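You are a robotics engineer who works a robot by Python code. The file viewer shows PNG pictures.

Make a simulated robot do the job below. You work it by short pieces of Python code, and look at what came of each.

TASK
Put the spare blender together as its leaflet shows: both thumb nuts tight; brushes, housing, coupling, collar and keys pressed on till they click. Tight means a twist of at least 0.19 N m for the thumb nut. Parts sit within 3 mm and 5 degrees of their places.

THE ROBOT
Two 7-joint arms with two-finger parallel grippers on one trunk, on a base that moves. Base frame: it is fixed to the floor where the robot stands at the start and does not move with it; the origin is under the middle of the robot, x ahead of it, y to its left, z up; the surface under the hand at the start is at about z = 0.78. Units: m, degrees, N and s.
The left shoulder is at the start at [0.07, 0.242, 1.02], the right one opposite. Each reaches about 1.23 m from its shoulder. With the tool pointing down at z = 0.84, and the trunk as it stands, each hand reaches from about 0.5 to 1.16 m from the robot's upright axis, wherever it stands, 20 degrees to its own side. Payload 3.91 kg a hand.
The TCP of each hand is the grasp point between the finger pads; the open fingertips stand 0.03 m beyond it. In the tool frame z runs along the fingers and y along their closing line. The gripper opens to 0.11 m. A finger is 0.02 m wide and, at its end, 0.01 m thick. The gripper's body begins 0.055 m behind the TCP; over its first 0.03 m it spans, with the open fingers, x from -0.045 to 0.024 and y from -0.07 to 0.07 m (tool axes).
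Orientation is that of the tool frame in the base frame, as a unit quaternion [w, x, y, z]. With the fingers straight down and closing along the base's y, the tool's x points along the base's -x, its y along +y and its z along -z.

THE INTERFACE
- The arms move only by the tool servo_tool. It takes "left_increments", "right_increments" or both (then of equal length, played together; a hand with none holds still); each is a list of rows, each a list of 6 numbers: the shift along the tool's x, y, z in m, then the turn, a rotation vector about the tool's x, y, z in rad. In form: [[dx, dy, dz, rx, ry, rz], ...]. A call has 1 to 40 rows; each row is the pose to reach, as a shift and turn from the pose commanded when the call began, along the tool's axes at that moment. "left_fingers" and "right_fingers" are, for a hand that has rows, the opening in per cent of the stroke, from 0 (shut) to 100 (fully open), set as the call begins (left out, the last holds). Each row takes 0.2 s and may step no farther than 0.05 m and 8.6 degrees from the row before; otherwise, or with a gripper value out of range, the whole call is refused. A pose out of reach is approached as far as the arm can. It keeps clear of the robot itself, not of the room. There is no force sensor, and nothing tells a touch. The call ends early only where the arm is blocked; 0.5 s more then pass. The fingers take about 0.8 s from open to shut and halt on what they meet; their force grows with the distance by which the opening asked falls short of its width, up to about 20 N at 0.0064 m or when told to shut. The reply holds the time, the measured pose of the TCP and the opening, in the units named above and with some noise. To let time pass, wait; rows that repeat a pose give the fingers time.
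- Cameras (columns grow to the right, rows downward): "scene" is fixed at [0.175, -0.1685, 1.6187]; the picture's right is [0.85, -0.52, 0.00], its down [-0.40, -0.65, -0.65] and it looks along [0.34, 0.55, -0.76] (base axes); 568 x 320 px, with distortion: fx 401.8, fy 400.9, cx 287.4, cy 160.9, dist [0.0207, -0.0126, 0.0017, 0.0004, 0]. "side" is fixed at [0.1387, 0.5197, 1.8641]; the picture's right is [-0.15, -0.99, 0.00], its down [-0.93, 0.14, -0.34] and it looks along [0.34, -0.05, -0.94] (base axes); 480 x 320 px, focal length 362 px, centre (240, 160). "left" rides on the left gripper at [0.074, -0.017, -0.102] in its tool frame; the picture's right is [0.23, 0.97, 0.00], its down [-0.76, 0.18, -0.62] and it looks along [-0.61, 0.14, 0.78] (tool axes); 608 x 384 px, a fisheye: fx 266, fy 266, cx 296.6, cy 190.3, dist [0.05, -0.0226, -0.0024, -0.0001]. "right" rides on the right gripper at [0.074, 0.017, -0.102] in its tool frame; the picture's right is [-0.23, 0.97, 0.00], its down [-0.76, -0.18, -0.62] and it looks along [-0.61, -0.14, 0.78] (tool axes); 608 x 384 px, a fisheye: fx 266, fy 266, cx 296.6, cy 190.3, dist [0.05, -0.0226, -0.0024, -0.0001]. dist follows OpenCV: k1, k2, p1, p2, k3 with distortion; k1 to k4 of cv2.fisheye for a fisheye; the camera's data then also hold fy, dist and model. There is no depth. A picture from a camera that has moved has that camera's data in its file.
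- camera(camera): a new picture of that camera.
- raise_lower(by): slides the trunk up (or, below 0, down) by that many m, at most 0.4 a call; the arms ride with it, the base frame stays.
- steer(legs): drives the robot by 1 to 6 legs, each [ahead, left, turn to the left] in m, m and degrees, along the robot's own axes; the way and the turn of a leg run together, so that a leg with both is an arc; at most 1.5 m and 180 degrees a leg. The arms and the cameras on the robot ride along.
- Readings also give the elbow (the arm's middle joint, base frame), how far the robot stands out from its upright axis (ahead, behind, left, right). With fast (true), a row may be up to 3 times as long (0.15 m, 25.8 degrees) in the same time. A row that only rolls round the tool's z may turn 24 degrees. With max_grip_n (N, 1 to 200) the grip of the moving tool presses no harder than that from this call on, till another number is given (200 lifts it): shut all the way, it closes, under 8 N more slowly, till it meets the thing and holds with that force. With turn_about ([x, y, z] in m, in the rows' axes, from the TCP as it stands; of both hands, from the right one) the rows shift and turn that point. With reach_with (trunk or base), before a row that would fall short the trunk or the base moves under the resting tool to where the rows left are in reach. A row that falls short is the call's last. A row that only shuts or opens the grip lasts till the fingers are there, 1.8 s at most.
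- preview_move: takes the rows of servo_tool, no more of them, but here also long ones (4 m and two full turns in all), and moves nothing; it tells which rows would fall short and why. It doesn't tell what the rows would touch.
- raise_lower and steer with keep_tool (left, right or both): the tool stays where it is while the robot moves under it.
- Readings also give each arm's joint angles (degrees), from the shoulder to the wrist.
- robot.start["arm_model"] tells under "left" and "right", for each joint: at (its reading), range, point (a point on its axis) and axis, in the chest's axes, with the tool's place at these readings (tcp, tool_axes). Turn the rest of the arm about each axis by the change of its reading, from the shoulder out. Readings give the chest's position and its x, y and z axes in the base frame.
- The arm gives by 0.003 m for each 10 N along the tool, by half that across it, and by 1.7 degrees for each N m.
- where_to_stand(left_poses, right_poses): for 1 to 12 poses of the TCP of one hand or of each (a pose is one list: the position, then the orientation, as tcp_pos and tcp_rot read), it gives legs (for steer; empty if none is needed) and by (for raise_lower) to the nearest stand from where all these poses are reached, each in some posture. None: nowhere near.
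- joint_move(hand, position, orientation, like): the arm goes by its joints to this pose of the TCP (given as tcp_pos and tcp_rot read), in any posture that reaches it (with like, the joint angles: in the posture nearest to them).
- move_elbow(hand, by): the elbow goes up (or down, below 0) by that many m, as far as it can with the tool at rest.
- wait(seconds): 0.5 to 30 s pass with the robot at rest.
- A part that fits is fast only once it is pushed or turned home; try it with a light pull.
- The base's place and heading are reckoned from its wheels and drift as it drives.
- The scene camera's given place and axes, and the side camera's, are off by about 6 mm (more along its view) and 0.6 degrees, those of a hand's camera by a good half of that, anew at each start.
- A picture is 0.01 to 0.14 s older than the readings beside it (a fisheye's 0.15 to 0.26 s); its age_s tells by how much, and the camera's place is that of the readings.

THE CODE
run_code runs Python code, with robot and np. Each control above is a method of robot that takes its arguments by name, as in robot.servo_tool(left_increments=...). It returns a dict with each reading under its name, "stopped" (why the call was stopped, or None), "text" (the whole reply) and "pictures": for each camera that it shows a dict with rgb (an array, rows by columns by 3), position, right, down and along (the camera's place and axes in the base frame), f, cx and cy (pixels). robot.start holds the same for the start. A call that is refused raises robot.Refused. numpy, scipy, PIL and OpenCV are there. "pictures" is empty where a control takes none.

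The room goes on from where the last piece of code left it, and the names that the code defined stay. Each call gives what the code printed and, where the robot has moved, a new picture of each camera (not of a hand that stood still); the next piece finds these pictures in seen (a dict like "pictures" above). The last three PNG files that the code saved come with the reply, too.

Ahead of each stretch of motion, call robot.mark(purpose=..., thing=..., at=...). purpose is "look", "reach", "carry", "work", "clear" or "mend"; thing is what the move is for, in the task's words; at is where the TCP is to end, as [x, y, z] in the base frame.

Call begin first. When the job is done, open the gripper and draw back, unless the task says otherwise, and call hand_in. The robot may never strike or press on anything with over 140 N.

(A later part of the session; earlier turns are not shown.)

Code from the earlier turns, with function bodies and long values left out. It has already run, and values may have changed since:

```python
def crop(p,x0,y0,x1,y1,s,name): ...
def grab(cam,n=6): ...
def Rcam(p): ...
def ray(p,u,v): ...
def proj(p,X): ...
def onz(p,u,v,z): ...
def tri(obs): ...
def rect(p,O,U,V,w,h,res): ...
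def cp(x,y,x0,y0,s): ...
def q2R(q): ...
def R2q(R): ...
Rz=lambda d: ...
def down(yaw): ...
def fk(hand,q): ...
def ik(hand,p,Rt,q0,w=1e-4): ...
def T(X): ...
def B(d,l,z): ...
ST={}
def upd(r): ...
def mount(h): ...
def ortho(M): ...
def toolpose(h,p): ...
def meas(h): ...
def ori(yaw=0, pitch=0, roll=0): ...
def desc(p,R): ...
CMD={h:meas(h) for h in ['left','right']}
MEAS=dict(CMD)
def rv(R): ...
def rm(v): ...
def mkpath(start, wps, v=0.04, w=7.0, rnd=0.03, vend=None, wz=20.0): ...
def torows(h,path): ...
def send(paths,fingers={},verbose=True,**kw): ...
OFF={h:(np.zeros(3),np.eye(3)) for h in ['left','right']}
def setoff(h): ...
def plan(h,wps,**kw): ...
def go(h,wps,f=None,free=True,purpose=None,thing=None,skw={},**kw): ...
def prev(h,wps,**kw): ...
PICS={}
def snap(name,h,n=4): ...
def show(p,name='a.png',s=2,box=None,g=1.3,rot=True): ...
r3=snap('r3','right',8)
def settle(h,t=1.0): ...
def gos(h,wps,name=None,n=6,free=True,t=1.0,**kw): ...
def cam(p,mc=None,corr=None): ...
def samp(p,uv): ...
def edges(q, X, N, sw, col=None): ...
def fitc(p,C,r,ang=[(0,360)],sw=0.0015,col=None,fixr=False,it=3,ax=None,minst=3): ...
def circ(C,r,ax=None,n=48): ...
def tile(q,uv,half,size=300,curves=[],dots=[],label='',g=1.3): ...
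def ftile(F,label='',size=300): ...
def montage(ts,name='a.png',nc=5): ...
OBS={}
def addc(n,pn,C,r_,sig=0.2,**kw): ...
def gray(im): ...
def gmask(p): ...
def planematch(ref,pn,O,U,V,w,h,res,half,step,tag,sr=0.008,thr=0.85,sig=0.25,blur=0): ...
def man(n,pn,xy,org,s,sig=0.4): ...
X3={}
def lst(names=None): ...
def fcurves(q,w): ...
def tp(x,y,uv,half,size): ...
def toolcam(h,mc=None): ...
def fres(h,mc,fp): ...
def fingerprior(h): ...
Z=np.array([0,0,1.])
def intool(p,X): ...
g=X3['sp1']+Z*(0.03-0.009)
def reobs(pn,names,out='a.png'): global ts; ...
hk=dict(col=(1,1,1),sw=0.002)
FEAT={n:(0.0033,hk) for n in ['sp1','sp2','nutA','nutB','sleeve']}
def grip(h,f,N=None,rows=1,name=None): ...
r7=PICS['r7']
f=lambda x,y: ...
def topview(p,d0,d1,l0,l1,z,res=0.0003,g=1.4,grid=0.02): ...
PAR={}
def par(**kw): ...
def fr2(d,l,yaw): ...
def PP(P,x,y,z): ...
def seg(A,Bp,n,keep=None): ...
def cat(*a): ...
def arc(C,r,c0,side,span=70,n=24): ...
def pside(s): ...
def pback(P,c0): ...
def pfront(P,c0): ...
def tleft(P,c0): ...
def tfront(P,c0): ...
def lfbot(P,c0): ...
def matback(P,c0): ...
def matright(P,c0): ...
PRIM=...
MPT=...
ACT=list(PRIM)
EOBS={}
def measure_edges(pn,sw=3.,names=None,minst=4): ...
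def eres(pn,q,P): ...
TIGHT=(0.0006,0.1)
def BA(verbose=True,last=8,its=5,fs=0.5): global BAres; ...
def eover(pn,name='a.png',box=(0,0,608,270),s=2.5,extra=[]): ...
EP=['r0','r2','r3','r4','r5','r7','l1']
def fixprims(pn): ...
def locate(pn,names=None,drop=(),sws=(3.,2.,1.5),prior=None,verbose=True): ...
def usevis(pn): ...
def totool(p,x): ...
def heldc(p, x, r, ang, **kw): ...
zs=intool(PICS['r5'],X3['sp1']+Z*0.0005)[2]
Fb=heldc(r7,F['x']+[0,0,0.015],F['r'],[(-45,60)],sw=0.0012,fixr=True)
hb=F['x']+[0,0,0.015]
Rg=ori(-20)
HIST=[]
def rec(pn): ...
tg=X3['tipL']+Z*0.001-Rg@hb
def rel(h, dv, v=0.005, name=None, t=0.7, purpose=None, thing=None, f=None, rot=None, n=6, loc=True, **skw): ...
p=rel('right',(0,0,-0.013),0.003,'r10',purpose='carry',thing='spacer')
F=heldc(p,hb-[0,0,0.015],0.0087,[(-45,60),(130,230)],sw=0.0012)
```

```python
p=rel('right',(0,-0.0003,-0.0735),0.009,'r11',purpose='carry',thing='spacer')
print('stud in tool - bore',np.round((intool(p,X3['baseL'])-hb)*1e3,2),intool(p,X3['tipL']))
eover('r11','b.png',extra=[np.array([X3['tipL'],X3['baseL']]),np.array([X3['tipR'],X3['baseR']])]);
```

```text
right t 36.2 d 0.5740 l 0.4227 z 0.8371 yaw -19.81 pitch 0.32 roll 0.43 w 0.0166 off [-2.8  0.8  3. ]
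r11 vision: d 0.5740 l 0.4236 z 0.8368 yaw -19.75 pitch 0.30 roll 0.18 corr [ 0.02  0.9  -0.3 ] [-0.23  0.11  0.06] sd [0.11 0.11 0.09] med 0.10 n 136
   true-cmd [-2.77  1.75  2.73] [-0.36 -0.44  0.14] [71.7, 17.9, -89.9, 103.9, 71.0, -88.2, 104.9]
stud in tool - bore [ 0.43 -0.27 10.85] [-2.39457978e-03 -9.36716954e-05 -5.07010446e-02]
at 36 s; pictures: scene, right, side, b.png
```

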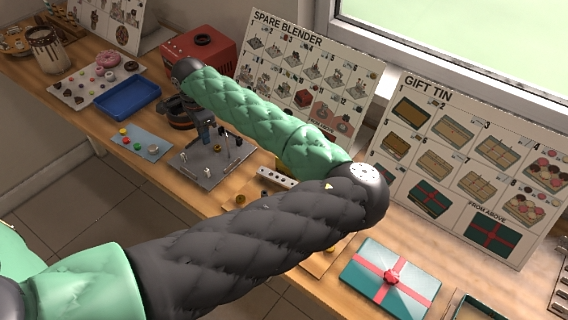

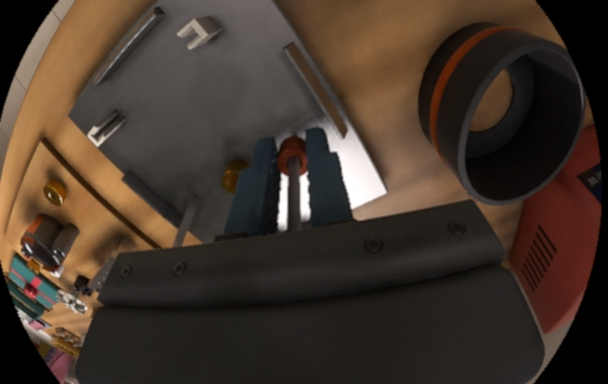

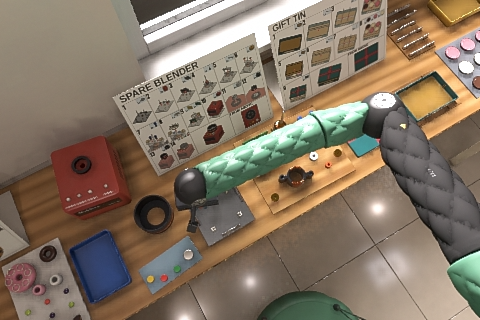

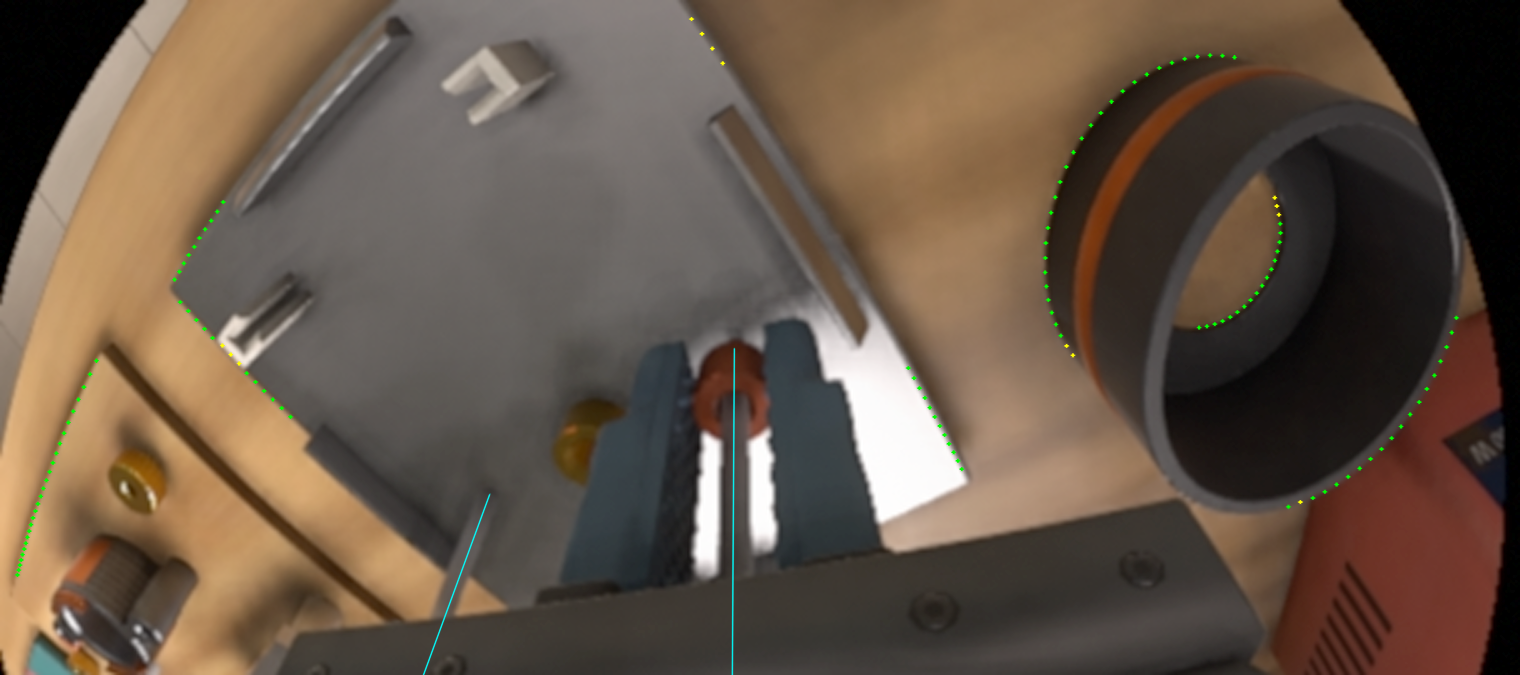

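```python
usevis('r11'); OFFDOWN={'plate-20':OFF['right']}
robot.mark(purpose='clear',thing='spacer',at=[round(float(x),4) for x in MEAS['right'][0]+Z*0.09])
p=grip('right',30,name='r12')
t0=tile(cam(p),(293,160),50,500)
g0=MEAS['right'][0]=cam(PICS['r11'])['tool2'][0]
g=X3['sp2']+Z*(0.0005+0.020)
OFF['right']=(B(-0.001,0.0005,0.0035),OFF['right'][1])
p=gos('right',[(g0+B(0.0017,-0.0012,0.10),ori(-20),0.03),(B(0.55,0.30,0.945),ori(15)),(g+B(0,0.02,0.07),ori(85)),(g+Z*0.04,ori(90),0.025),(g+Z*0.015,ori(90),0.012)],'r13',purpose='reach',thing='spacer',w=8)
reobs('r13',['sp2','earL','earR','sleeve','nutA','brL','brR','brC','brbL'],'b.png')
locate('r13'); rec('r13')
montage([t0]); eover('r13','c.png');
```

```text
right t 37.7 w 0.0332 d 0.5753 l 0.4239 z 0.8351 yaw -19.81 pitch 0.32 roll 0.35
Traceback (most recent call last):
  File "code33", line 6, in <module>
    g0=MEAS['right'][0]=cam(PICS['r11'])['tool2'][0]
       ~~~~~~~~~~~~~^^^
TypeError: 'tuple' object does not support item assignment
at 38 s; pictures: scene, right, side
```

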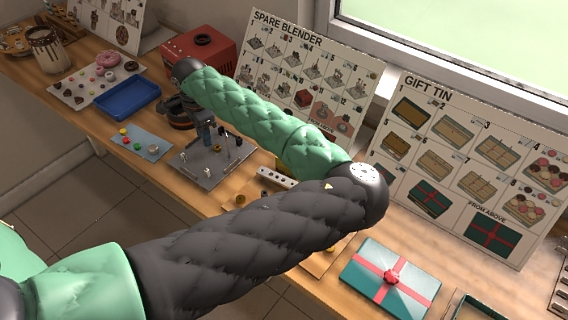

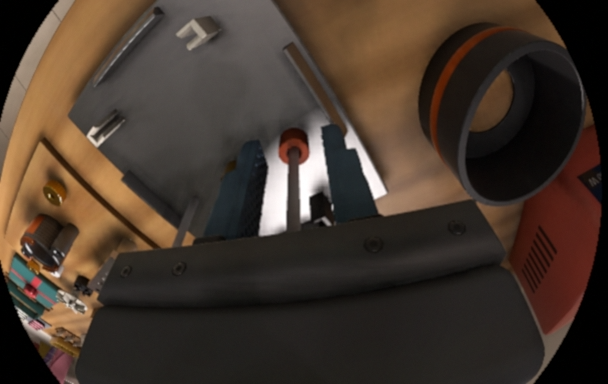

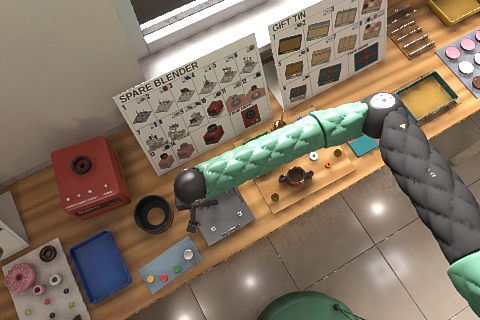

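```python
g0=cam(PICS['r11'])['tool2'][0]
g=X3['sp2']+Z*(0.0005+0.020)
OFF['right']=(B(-0.001,0.0005,0.0035),OFF['right'][1])
p=gos('right',[(g0+B(0.0017,-0.0012,0.105),ori(-20),0.03),(B(0.55,0.30,0.947),ori(15)),(g+B(0,0.02,0.07),ori(85)),(g+Z*0.04,ori(90),0.025),(g+Z*0.015,ori(90),0.012)],'r13',purpose='reach',thing='spacer',w=8)
reobs('r13',['sp2','earL','earR','sleeve','nutA','brL','brR','brC','brbL'],'b.png')
locate('r13'); rec('r13')
eover('r13','c.png');
```

```text
right t 43.4 d 0.4926 l 0.0148 z 0.8352 yaw 89.62 pitch 0.21 roll 0.45 w 0.0332 | err mm [-2.6   0.35 -0.99] deg [ 0.21  0.45 -0.38] off [-3.6  0.9  2.5] q [ 74  64 -95 126  73 -78 -26]
sp2 r13 [0.4962 0.0144 0.8007] 3.47 0.6 49
r13 vision: d 0.4935 l 0.0146 z 0.8348 yaw 89.65 pitch 0.22 roll 0.42 corr [ 0.97 -0.16 -0.46] [ 0.   -0.03  0.03] sd [0.24 0.29 0.5 ] med 0.12 n 10
   true-cmd [-2.63  0.7   2.04] [-0.14 -0.02 -0.21] [74.1, 63.7, -95.4, 126.5, 72.6, -78.5, -25.8]
at 43 s; pictures: scene, right, side, b.png, c.png
```

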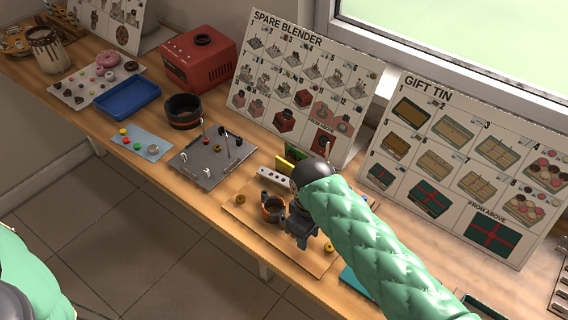

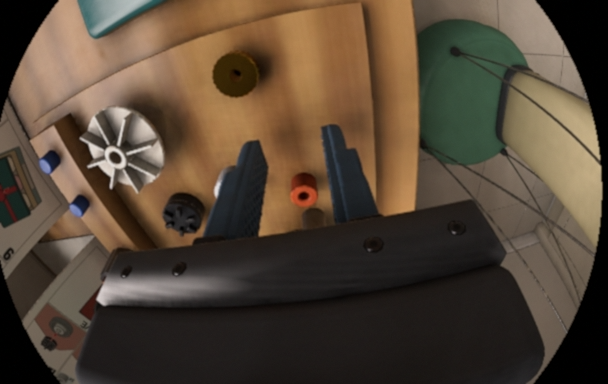

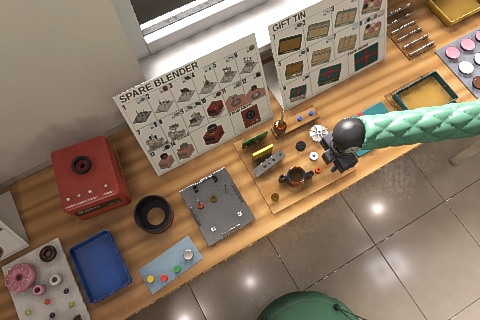

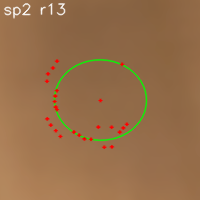

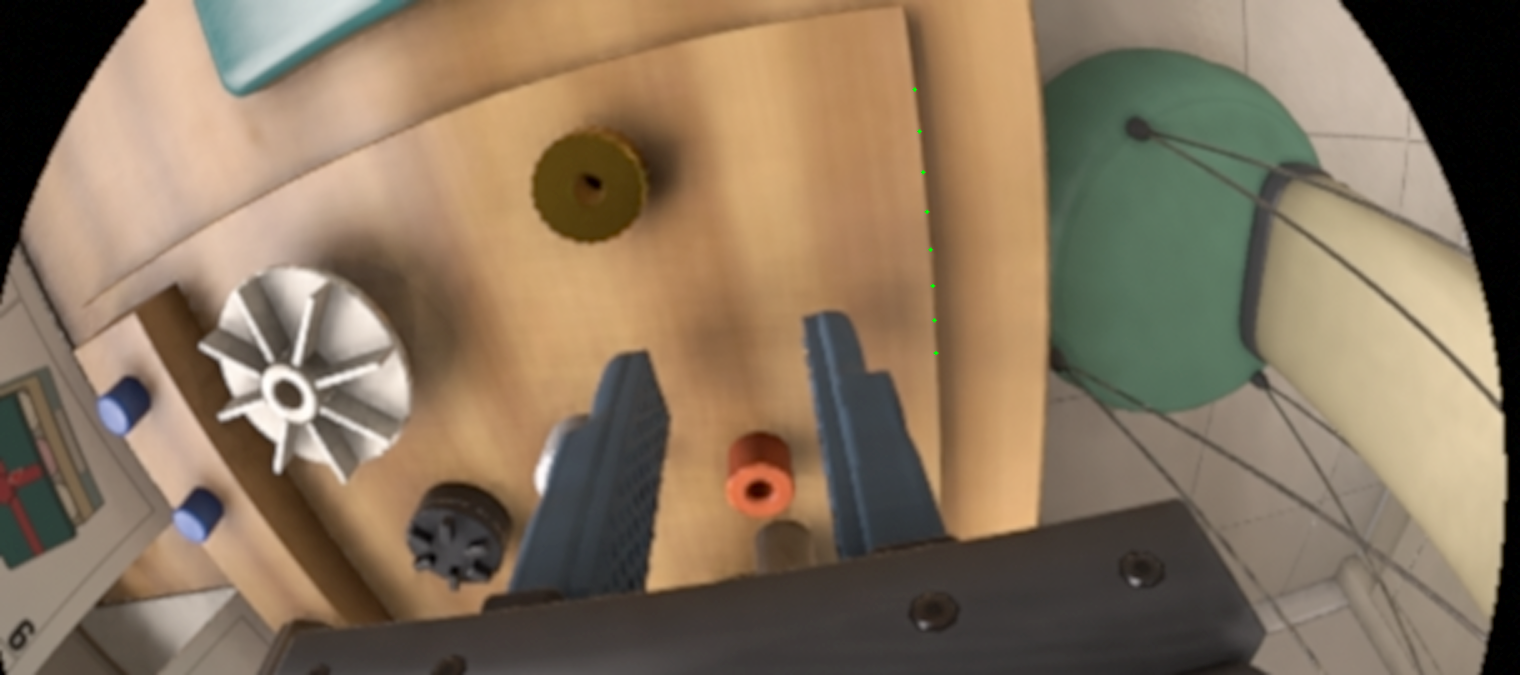

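```python
del OBS['sp2']['r13']
p=PICS['r13']; q=cam(p)
print(T(onz(q,*cp(759,488,0,0,2.5),0.801)),T(X3['sp2']), 'nutB',T(onz(q,*cp(590,186,0,0,2.5),0.799)),T(X3['nutB']))
snap('side3','side',6)
tt=[]
for pn in ['r3','r4','r6','r7','r9','side0','side2','side3','scene0','scene2']:
    q=cam(PICS[pn]); tt.append(tile(q,proj(q,X3['sp2']),35,300,[circ(X3['sp2'],0.009),circ(X3['sp1'],0.009)],label=pn))
montage(tt)
```

```text
[0.4955486  0.05352175 0.801     ] [0.49516999 0.01443159 0.80073729] nutB [ 0.51262709 -0.0325712   0.799     ] [ 0.51452397 -0.03512147  0.79845865]
at 43 s; pictures: a.png
```

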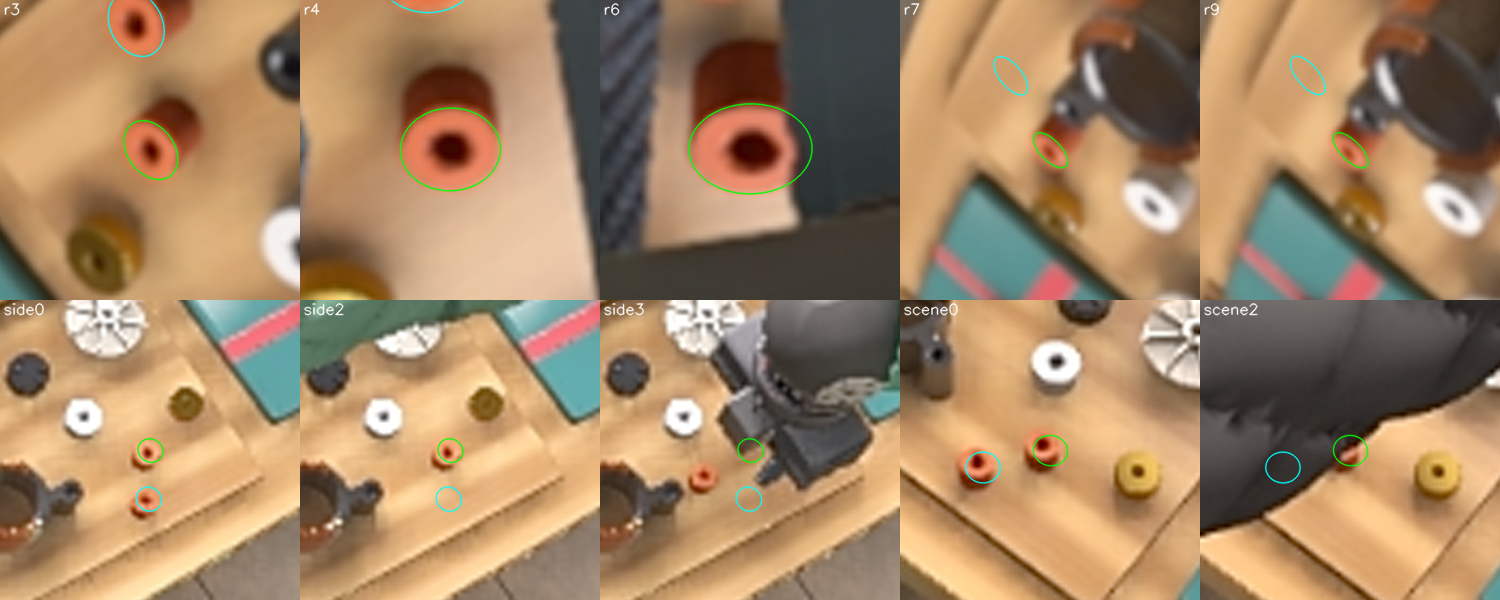

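```python
par(tw=(0.30,.01))
def tright(P,c0):
    o,a,b=fr2(P['td'],P['tl'],P['tyaw']); z=P['zt'] if T(c0)[1]<-0.062 else P['ztr']; return seg(o-b*P['tw']+a*0.005+Z*z,o-b*P['tw']+a*0.19+Z*z,24)
PRIM['tR']=tright
q=cam(PICS['r13']); print(T(onz(q,*cp(903,8,0,0,2.5),0.787)),T(onz(q,*cp(440,118,0,0,2.5),0.787)))
ts=[]
F=addc('nutB','r13',onz(q,*cp(590,186,0,0,2.5),0.799),0.0128,sw=0.0015)
F=fitc(PICS['r13'],onz(q,*cp(759,488,0,0,2.5),0.8012),0.0088,sw=0.0015); ts.append(ftile(F,size=200)); print(T(F['C']),F['r'])
montage(ts)
show(PICS['r13'],'b.png',7,(20,90,220,245)); show(r3,'c.png',8,(110,150,260,260))
```

```text
[ 0.44082738 -0.05414341  0.787     ] [ 0.54408498 -0.05682263  0.787     ]
nutB r13 [ 0.5133 -0.0323  0.799 ] 12.2 0.13 89
[0.49579583 0.05447173 0.8012    ] 0.008977901505956374
at 43 s; pictures: a.png, b.png, c.png
```

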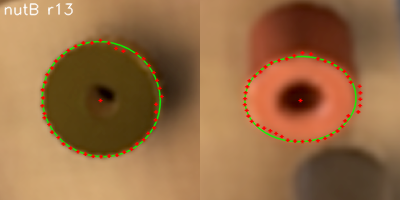

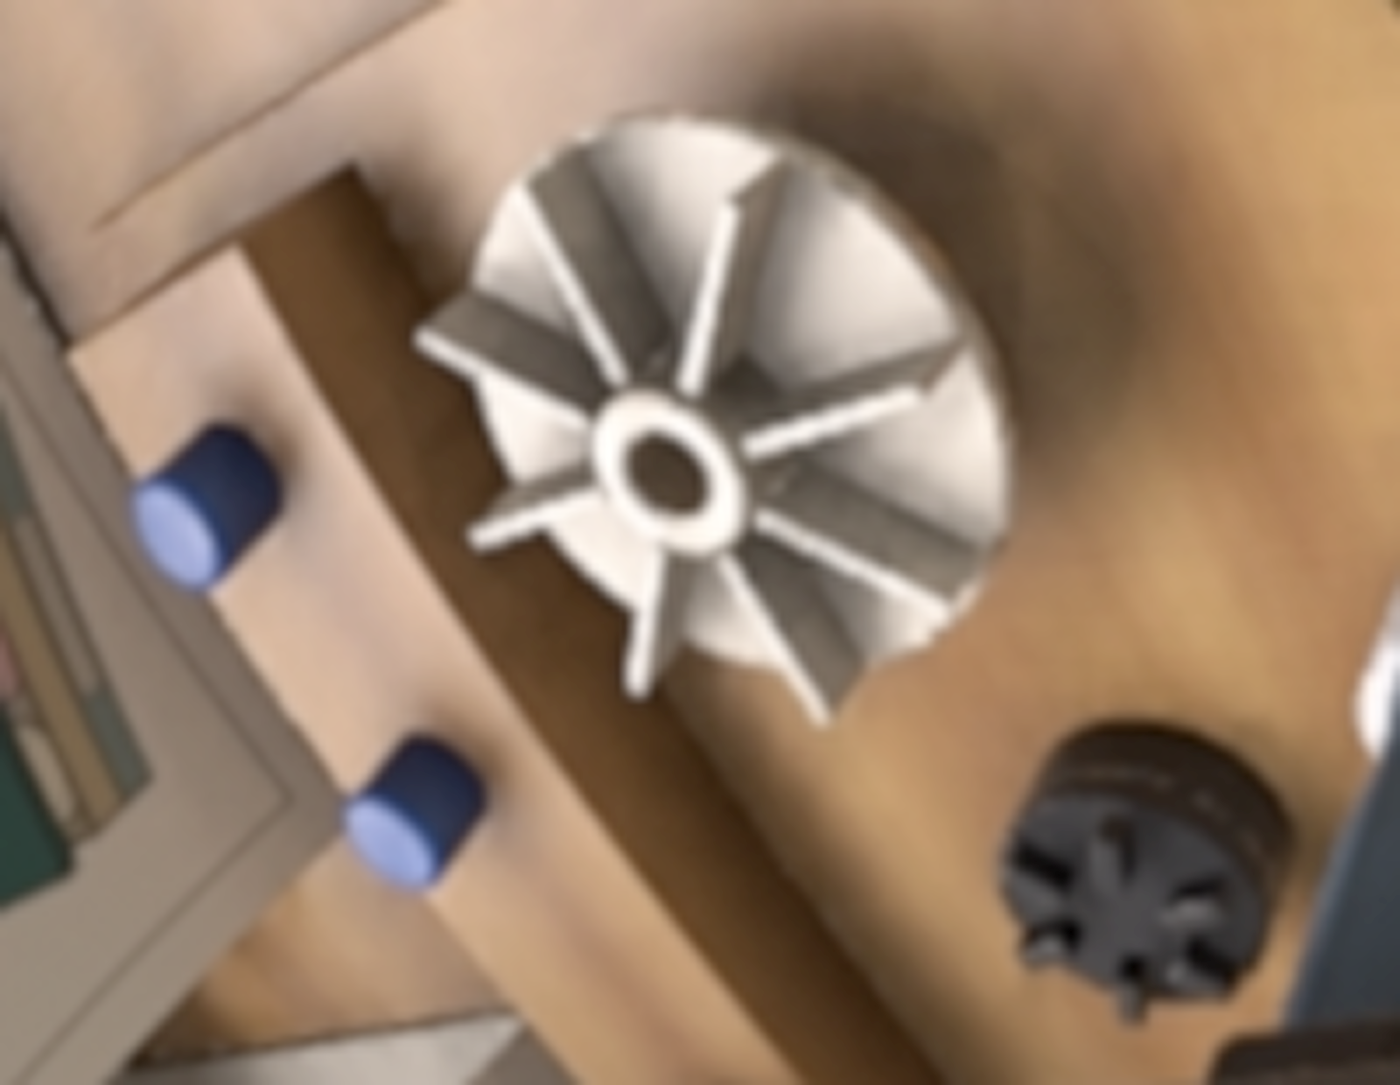

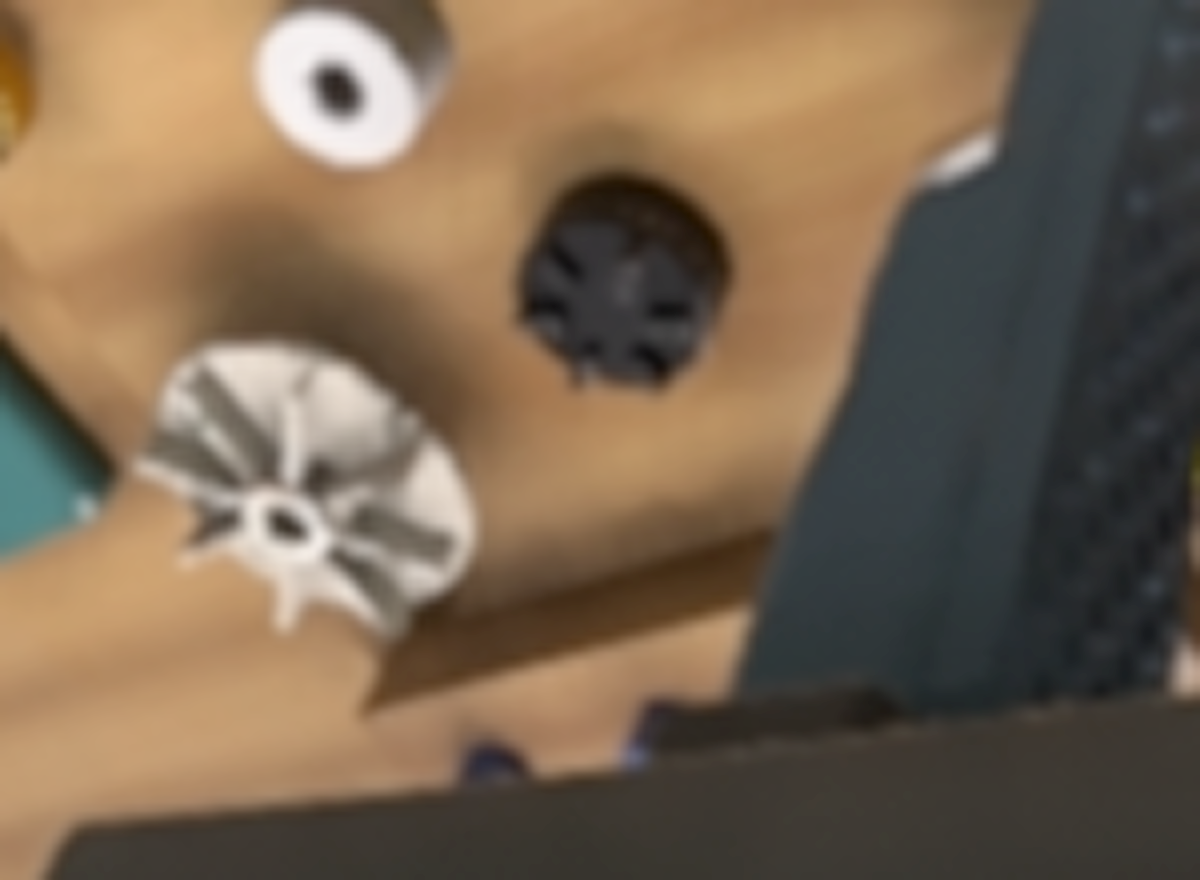

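```python
man('fan','r13',(668,471),(20,90),7,0.25); man('fan','r3',(286,522),(110,150),8,0.3); man('fan','r2',(72,329),(0,0),2.5,0.5)
man('bshR','r13',(175,533),(20,90),7,0.3); man('bshL','r13',(393,840),(20,90),7,0.3)
man('bshR','r2',(106,429),(0,0),2.5,1.0); man('bshL','r2',(144,425),(0,0),2.5,1.0)
par(tw=(0.299,.01)); ACT.append('tR'); PICS['r13']['prims']=['tF','tR']
for sw in(3,1.5):
    measure_edges('r13',sw); BA(verbose=sw<2,fs=1.0 if sw>2 else .5)
lst(['nutB','nutA','fan','bshR','bshL','sp2','sleeve','earL','earR'])
q=cam(PICS['r13'])
F=fitc(PICS['r13'],onz(q,*cp(759,486,0,0,2.5),X3['sp2'][2]+0.0005),0.0088,sw=0.0015); print(T(F['C']),F['r']); sp=F['C']
```

```text
left mm [ 1.27  0.18 -1.52] +- [1.75 1.8  2.2 ] deg [-0.05  0.11 -0.2 ] +- [0.16 0.17 0.14]
right mm [-0.92  1.01 -1.01] +- [0.41 0.22 0.83] deg [-0.05 -0.2  -0.44] +- [0.05 0.09 0.07]
  r5 31 med px 0.12 [-0.79 -0.13 -0.24] [ 0.14 -0.09 -0.01]
  r7 188 med px 0.09 [-0.14 -0.41 -0.18] [-0.04  0.04  0.03]
  l1 244 med px 0.18 [-0.05  0.01  0.06] [0.   0.01 0.02]
  r8 167 med px 0.08 [ 0.64 -0.81  0.59] [-0.03 -0.   -0.02]
  r9 173 med px 0.07 [-0.52 -0.42 -0.72] [-0.04  0.03 -0.01]
  r10 171 med px 0.08 [ 0.27  0.89 -0.09] [-0.01  0.    0.09]
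  r11 136 med px 0.08 [-0.17  0.54 -0.1 ] [-0.14  0.08  0.03]
  r13 38 med px 0.15 [ 0.57 -0.24  0.13] [-0.    0.02 -0.02]
pd=575.4(0.4) pl=378.7(0.3) pyaw=0.8(1.3) zp=793.3(0.9) pa=78.5(0.1) pb=74.3(0.2) pc=113.8(0.2) pth=2.9(0.6) ss=43.8(0.2) sh=95.0(0.4) rb=9.7(0.1) hb=12.8(0.3) cd=618.4(0.5) cl=552.5(0.4) czt=836.9(0.9) cro=52.3(0.2) zt=783.1(0.9) crb=53.3(0.2) crh=26.7(0.2) lfd=724.8(0.7) lfy=-11.1(2.3) lfz=787.4(1.0) td=448.1(0.4) tl=244.3(1.0) tyaw=-25.5(1.3) ztr=788.7(1.2) md=520.0(0.5) ml=493.8(0.7) myaw=102.9(3.4) tw=299.6(1.2)
nutB [ 0.5126 -0.033   0.8011] {'r3': [-0.6, -0.1], 'r4': [0.1, -0.2], 'r13': [-0.1, 0.0]}
nutA [0.4884 0.2153 0.8013] {'r3': [0.0, -0.1], 'r4': [0.0, 0.1]}
fan [ 0.5962 -0.015   0.8178] {'r13': [0.1, -0.0], 'r3': [0.1, 0.2], 'r2': [-0.4, 0.1]}
bshR [ 0.6672 -0.0299  0.8189] {'r13': [0.0, -0.0], 'r2': [-0.1, 1.3]}
bshL [0.6676 0.0133 0.8188] {'r13': [0.0, -0.0], 'r2': [-0.1, 0.9]}
sp2 [0.4943 0.0152 0.8019] {'r3': [-0.2, 0.0], 'r4': [0.1, 0.6], 'r5': [0.0, -0.4]}
sleeve [0.5409 0.0385 0.8014] {'r2': [-0.0, 0.1], 'r3': [0.0, -0.1]}
earL [0.5256 0.1692 0.8241] {'r2': [-0.0, 0.5], 'r3': [-0.1, 0.4], 'r4': [0.0, -0.3], 'r5': [-0.0, -0.1]}
earR [0.4941 0.0871 0.8231] {'r2': [-0.1, -0.0], 'r3': [0.0, 0.0], 'r4': [0.2, 0.0], 'r5': [-0.1, -0.0]}
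[0.49535623 0.05389526 0.80240631] 0.008972767161601428
at 43 s; pictures: none, as the robot has not moved
```

```python
usevis('r13')
g=sp+Z*0.020
p=gos('right',[(g+B(0,-0.012,0.014),ori(90),0.015),(g+Z*0.008,ori(90),0.01),(g,ori(90),0.006)],'r14',purpose='mend',thing='spacer',f=28)
ts=[]
addc('nutB','r14',X3['nutB'],0.0125,sw=0.002) if proj(cam(p),X3['nutB'])[1]>22 else None
locate('r14'); rec('r14')
F=fitc(p,sp,0.0089,sw=0.002); print(T(F['C']),F['r'],intool(p,F['C'])); ts.append(ftile(F,size=200)); montage(ts)
eover('r14','c.png');
```

```text
right t 46.1 d 0.4966 l 0.0535 z 0.8215 yaw 90.07 pitch -0.00 roll -0.07 w 0.0314 | err mm [ 1.25 -0.4  -0.89] deg [-0.   -0.07  0.07] off [-1.8  0.2  1.7] q [ 72  59 -96 126  70 -79 -22]
r14 vision: d 0.4966 l 0.0534 z 0.8215 yaw 90.06 pitch -0.00 roll -0.07 corr [ 0.01 -0.13  0.03] [-0.   -0.   -0.01] sd [0.15 0.26 0.56] med 0.07 n 17
   true-cmd [-1.77  0.09  1.77] [-0.16 -0.04 -0.2 ] [72.5, 59.1, -95.6, 125.8, 69.9, -78.6, -22.0]
[0.49492571 0.05257178 0.80240631] 0.008933969939967853 [0.00079745 0.00172004 0.01913897]
at 46 s; pictures: scene, right, side, a.png, c.png
```

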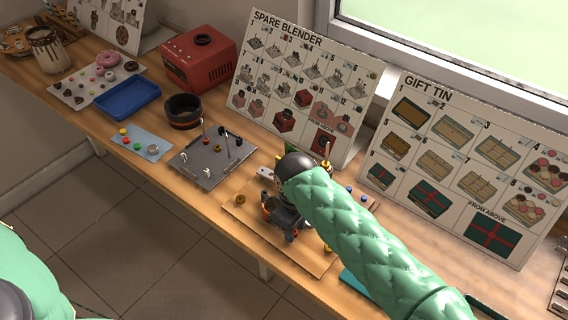

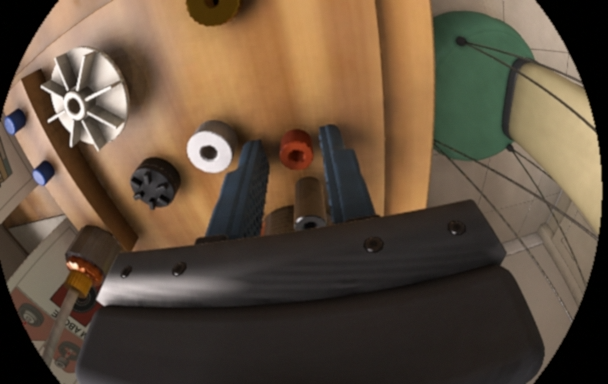

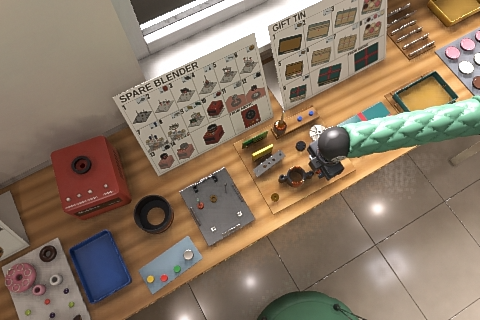

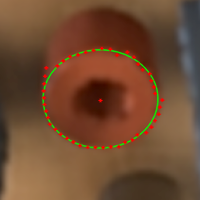

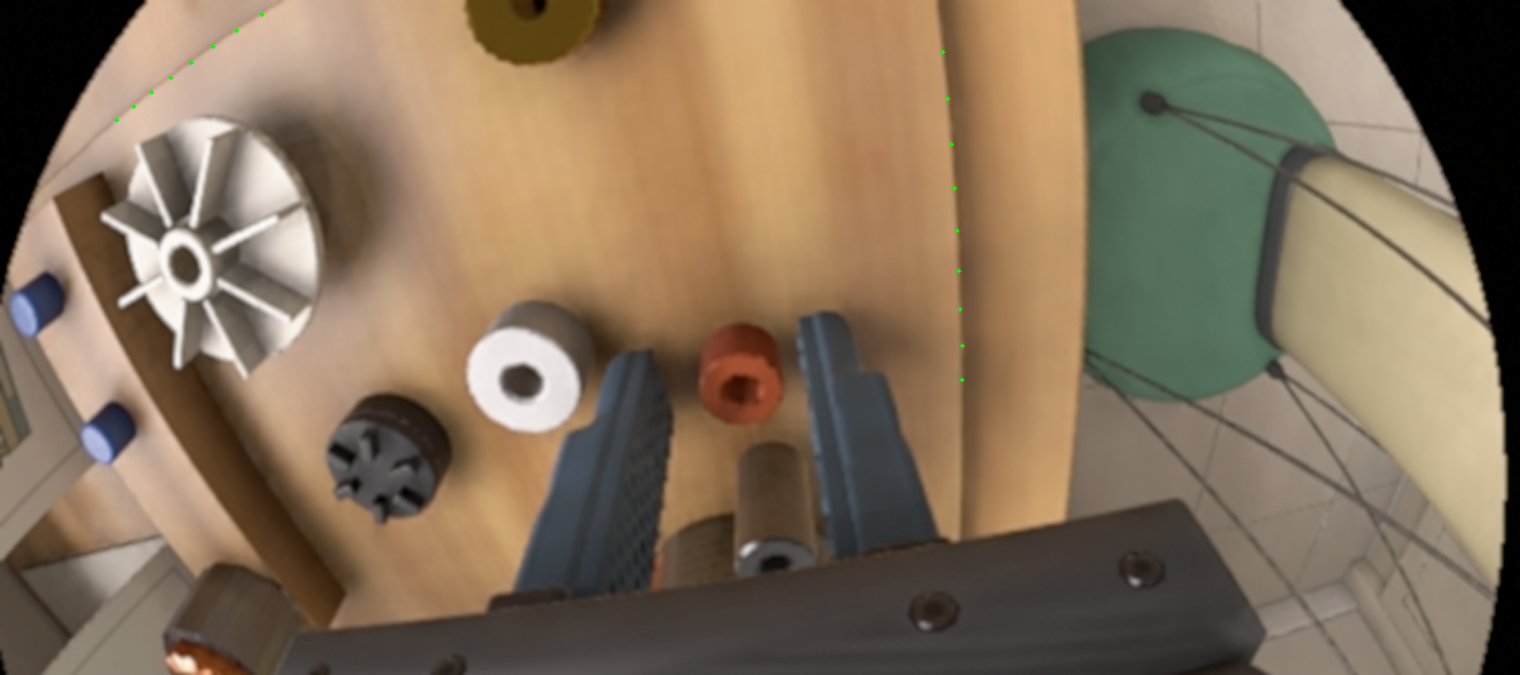

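```python
ts=[]
addc('sleeve','r14',X3['sleeve'],0.0138,sw=0.0018)
FEAT['sleeve']=(0.0138,dict(sw=0.0015))
for pn in ['r2','r3']: addc('sleeve',pn,X3['sleeve'],0.0135,sw=0.0015)
FEAT['fan']=(0.0040,hk); addc('fan','r14',X3['fan'],0.004,**hk); addc('fan','r13',X3['fan'],0.004,**hk)
for n in ['bshR','bshL']:
    FEAT[n]=(0.0068,dict(sw=0.0015))
    for pn in ['r13','r14']: addc(n,pn,X3[n],0.0068,sw=0.0015,sig=0.3)
montage(ts,'a.png')
BA(verbose=False); lst(['sleeve','fan','bshR','bshL','nutB'])
zs=intool(PICS['r14'],X3['sp2']+Z*0.0005)[2]; print('zs',zs)
g0=cam(PICS['r14'])['tool2'][0]
p=grip('right',0,10,name='r15')
F=heldc(p,[0.001,0,zs],0.0089,[(-45,60),(130,230)],sw=0.0015); print(F['x'],F['r']); hb=F['x']+[0,0,0.015]; hb[1]*=0.5
assert 0.015<ST['right_grip_width']<0.019
Rg=ori(90); tg=X3['tipR']+Z*0.022-Rg@hb
OFF['right']=(B(-0.0025,0.001,0.002),OFF['right'][1])
p=gos('right',[(g0+Z*0.06,Rg,0.03),(B(0.54,0.2,0.955),Rg),(tg+Z*0.02,Rg),(tg,Rg,0.01)],'r16',purpose='carry',thing='spacer')
locate('r16'); rec('r16'); print('tip in tool - bore',np.round((intool(p,X3['tipR'])-hb)*1e3,2))
eover('r16','b.png',extra=[np.array([X3['tipL'],X3['baseL']]),np.array([X3['tipR'],X3['baseR']])]);
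```

```text
sleeve r14 [0.5415 0.0401 0.8014] 13.05 0.12 90
sleeve r2 [0.5402 0.0386 0.8014] 13.29 0.17 90
sleeve r3 [0.5408 0.0385 0.8014] 13.14 0.16 90
fan r14 [ 0.5968 -0.0156  0.8178] 4.73 0.12 90
fan r13 [ 0.5967 -0.0147  0.8178] 4.45 0.09 90
bshR r13 [ 0.6675 -0.0296  0.8189] 6.17 0.15 90
bshR r14 [ 0.6672 -0.0304  0.8189] 6.09 0.2 90
bshL r13 [0.6688 0.0138 0.8188] 6.22 0.16 90
bshL r14 [0.6688 0.0126 0.8188] 6.25 0.17 90
sleeve [0.5406 0.0397 0.8027] {'r2': [-0.1, 0.2], 'r3': [0.1, -0.0], 'r14': [0.1, -0.0]}
fan [ 0.5961 -0.0149  0.8181] {'r13': [-0.1, -0.1], 'r3': [-0.1, 0.2], 'r2': [-0.6, -0.0], 'r14': [0.1, 0.1]}
bshR [ 0.6664 -0.0297  0.8191] {'r13': [0.0, -0.0], 'r2': [-0.4, 0.8], 'r14': [0.0, 0.0]}
bshL [0.6656 0.0127 0.8203] {'r13': [0.0, -0.0], 'r2': [-1.5, 0.3], 'r14': [-0.0, 0.0]}
nutB [ 0.5125 -0.033   0.8015] {'r3': [-0.7, -0.1], 'r4': [0.1, -0.1], 'r13': [-0.1, -0.0]}
zs 0.019000698222126897
right t 47.8 w 0.0173 d 0.4966 l 0.0541 z 0.8218 yaw 90.13 pitch 0.10 roll -0.42
[ 0.00015433 -0.00019048  0.0190007 ] 0.009109487833204014
right t 52.0 d 0.5741 l 0.3356 z 0.9435 yaw 90.04 pitch 0.11 roll -0.27 w 0.0173 | err mm [-1.35  0.59 -0.71] deg [ 0.11 -0.27  0.04] off [-3.9  1.6  1.3] q [ 82  27 -90 113  82 -89  -6]
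r16 vision: d 0.5742 l 0.3363 z 0.9439 yaw 90.10 pitch 0.10 roll -0.33 corr [0.11 0.7  0.38] [-0.01 -0.06  0.05] sd [0.28 0.26 0.2 ] med 0.14 n 105
   true-cmd [-3.75  2.29  1.66] [-0.06 -0.37 -0.09] [82.2, 27.4, -90.0, 112.6, 81.5, -89.0, -6.0]
tip in tool - bore [ 1.39 -0.93 21.67]
at 52 s; pictures: scene, right, side, a.png, b.png
```

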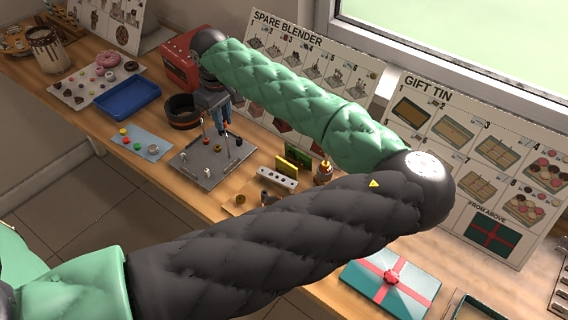

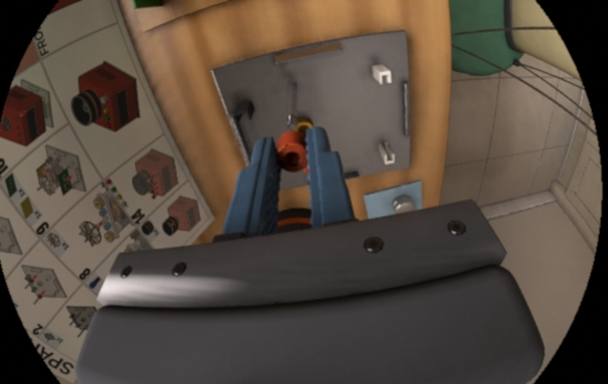

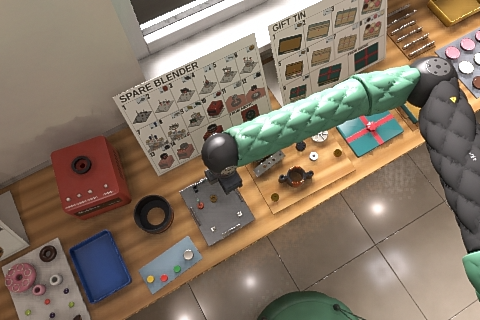

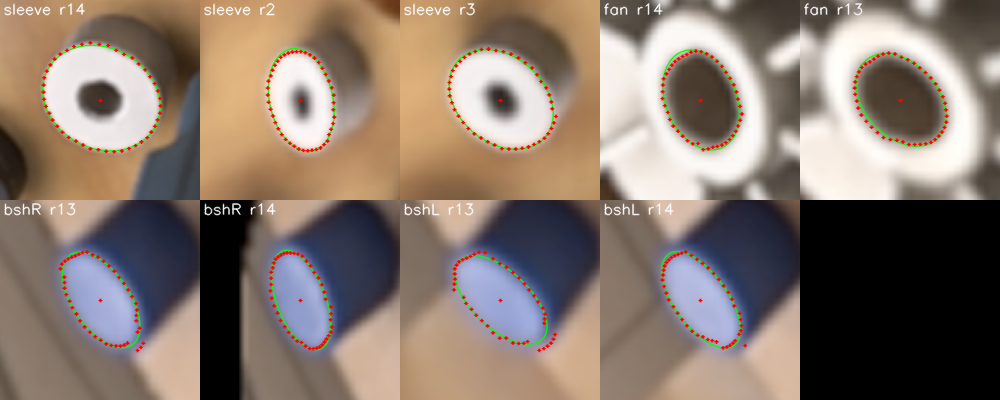

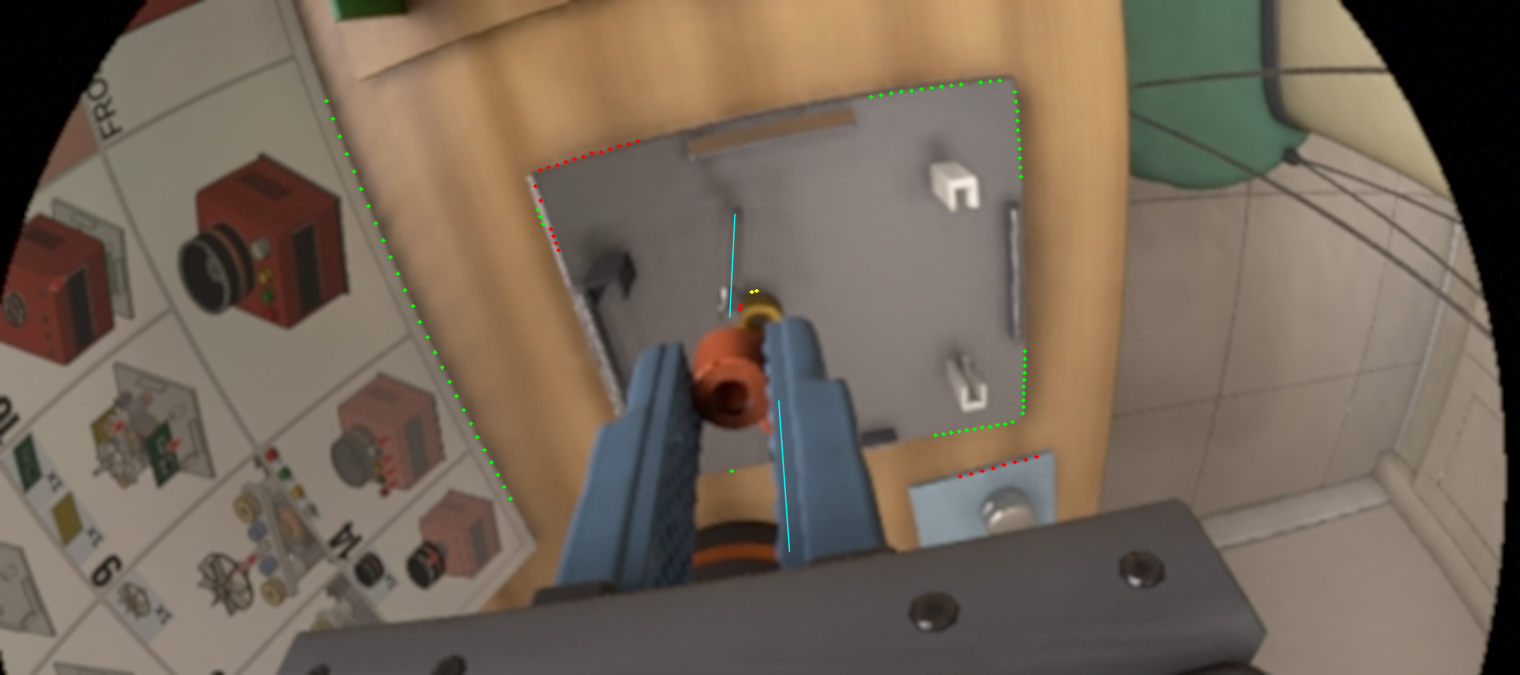

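```python
P=PAR
def rectc(P,z): 
    c=[PP(P,x,y,z) for x,y in [(P['pb'],P['pa']),(P['pb'],-P['pa']),(-P['pc'],-P['pa']),(-P['pc'],P['pa']),(P['pb'],P['pa'])]]
    return np.concatenate([np.linspace(c[i],c[i+1],12) for i in range(4)])
q=cam(p)
montage([tile(q,(255,100),50,750,[rectc(P,0),rectc(P,-P['pth']),circ(X3['tipR'],0.003),circ(X3['baseR'],0.003)],g=1.6),tile(q,(380,110),90,750,[rectc(P,0),rectc(P,-P['pth'])],g=1.6)],'a.png')
montage([tile(q,proj(q,X3['tipR']),18,600,[],g=1.6),tile(q,proj(q,X3['tipR']),18,600,[circ(X3['tipR'],0.003),circ(PP(P,0,0,P['hb']),P['rb']),circ(PP(P,0,0,0),P['rb'])],g=1.6)],'b.png')
for n,(i0,uv,nr) in EOBS['r16'].items():
    X,_=PRIM[n](PAR,p['c0']); print(n,np.round(np.sum((proj(q,X[i0])-uv)*nr,1),1))
```

```text
pL [-0.2  0.2  0.   0.2 -0.1  0.1 -0.  -0.  -0.1 -0.  -0.1  0.1]
pR [ 0.   0.1  0.   0.1  0.1  0.   0.1  0.1  0.1 -0.1  0.1  0.2  0.2 -1.7
 -1.5 -1.7 -1.5 -1.2 -1.8 -1.4 -1.6 -1.4 -1.2 -1.4 -1.4]
pB [ 2.2  2.1 -0.1 -0.1 -0.1  2.1  2.1  2.   2.1]
pF [-0.3 -0.2  0.1 -0.1 -0.3 -0.2 -0.1 -0.3 -0.3 -0.2  0.1  0.1  0.1  0.1
 -0.  -0.1 -0.1 -0.1  0.1 -0.2]
bushB [-0.5 -0.4  1.4  1.7]
lfB [-0.1 -0.1 -0.2 -0.2 -0.1  0.1 -0.2 -0.1  0.  -0.1  0.  -0.1 -0.   0.1
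 -0.1  0.2  0.   0.1 -0.  -0.   0.   0.1 -0.   0.1  0.1  0.2  0. ]
mR [-1.4 -1.5 -1.5 -1.5 -1.2 -1.3 -1.5 -1.5]
at 52 s; pictures: a.png, b.png
```

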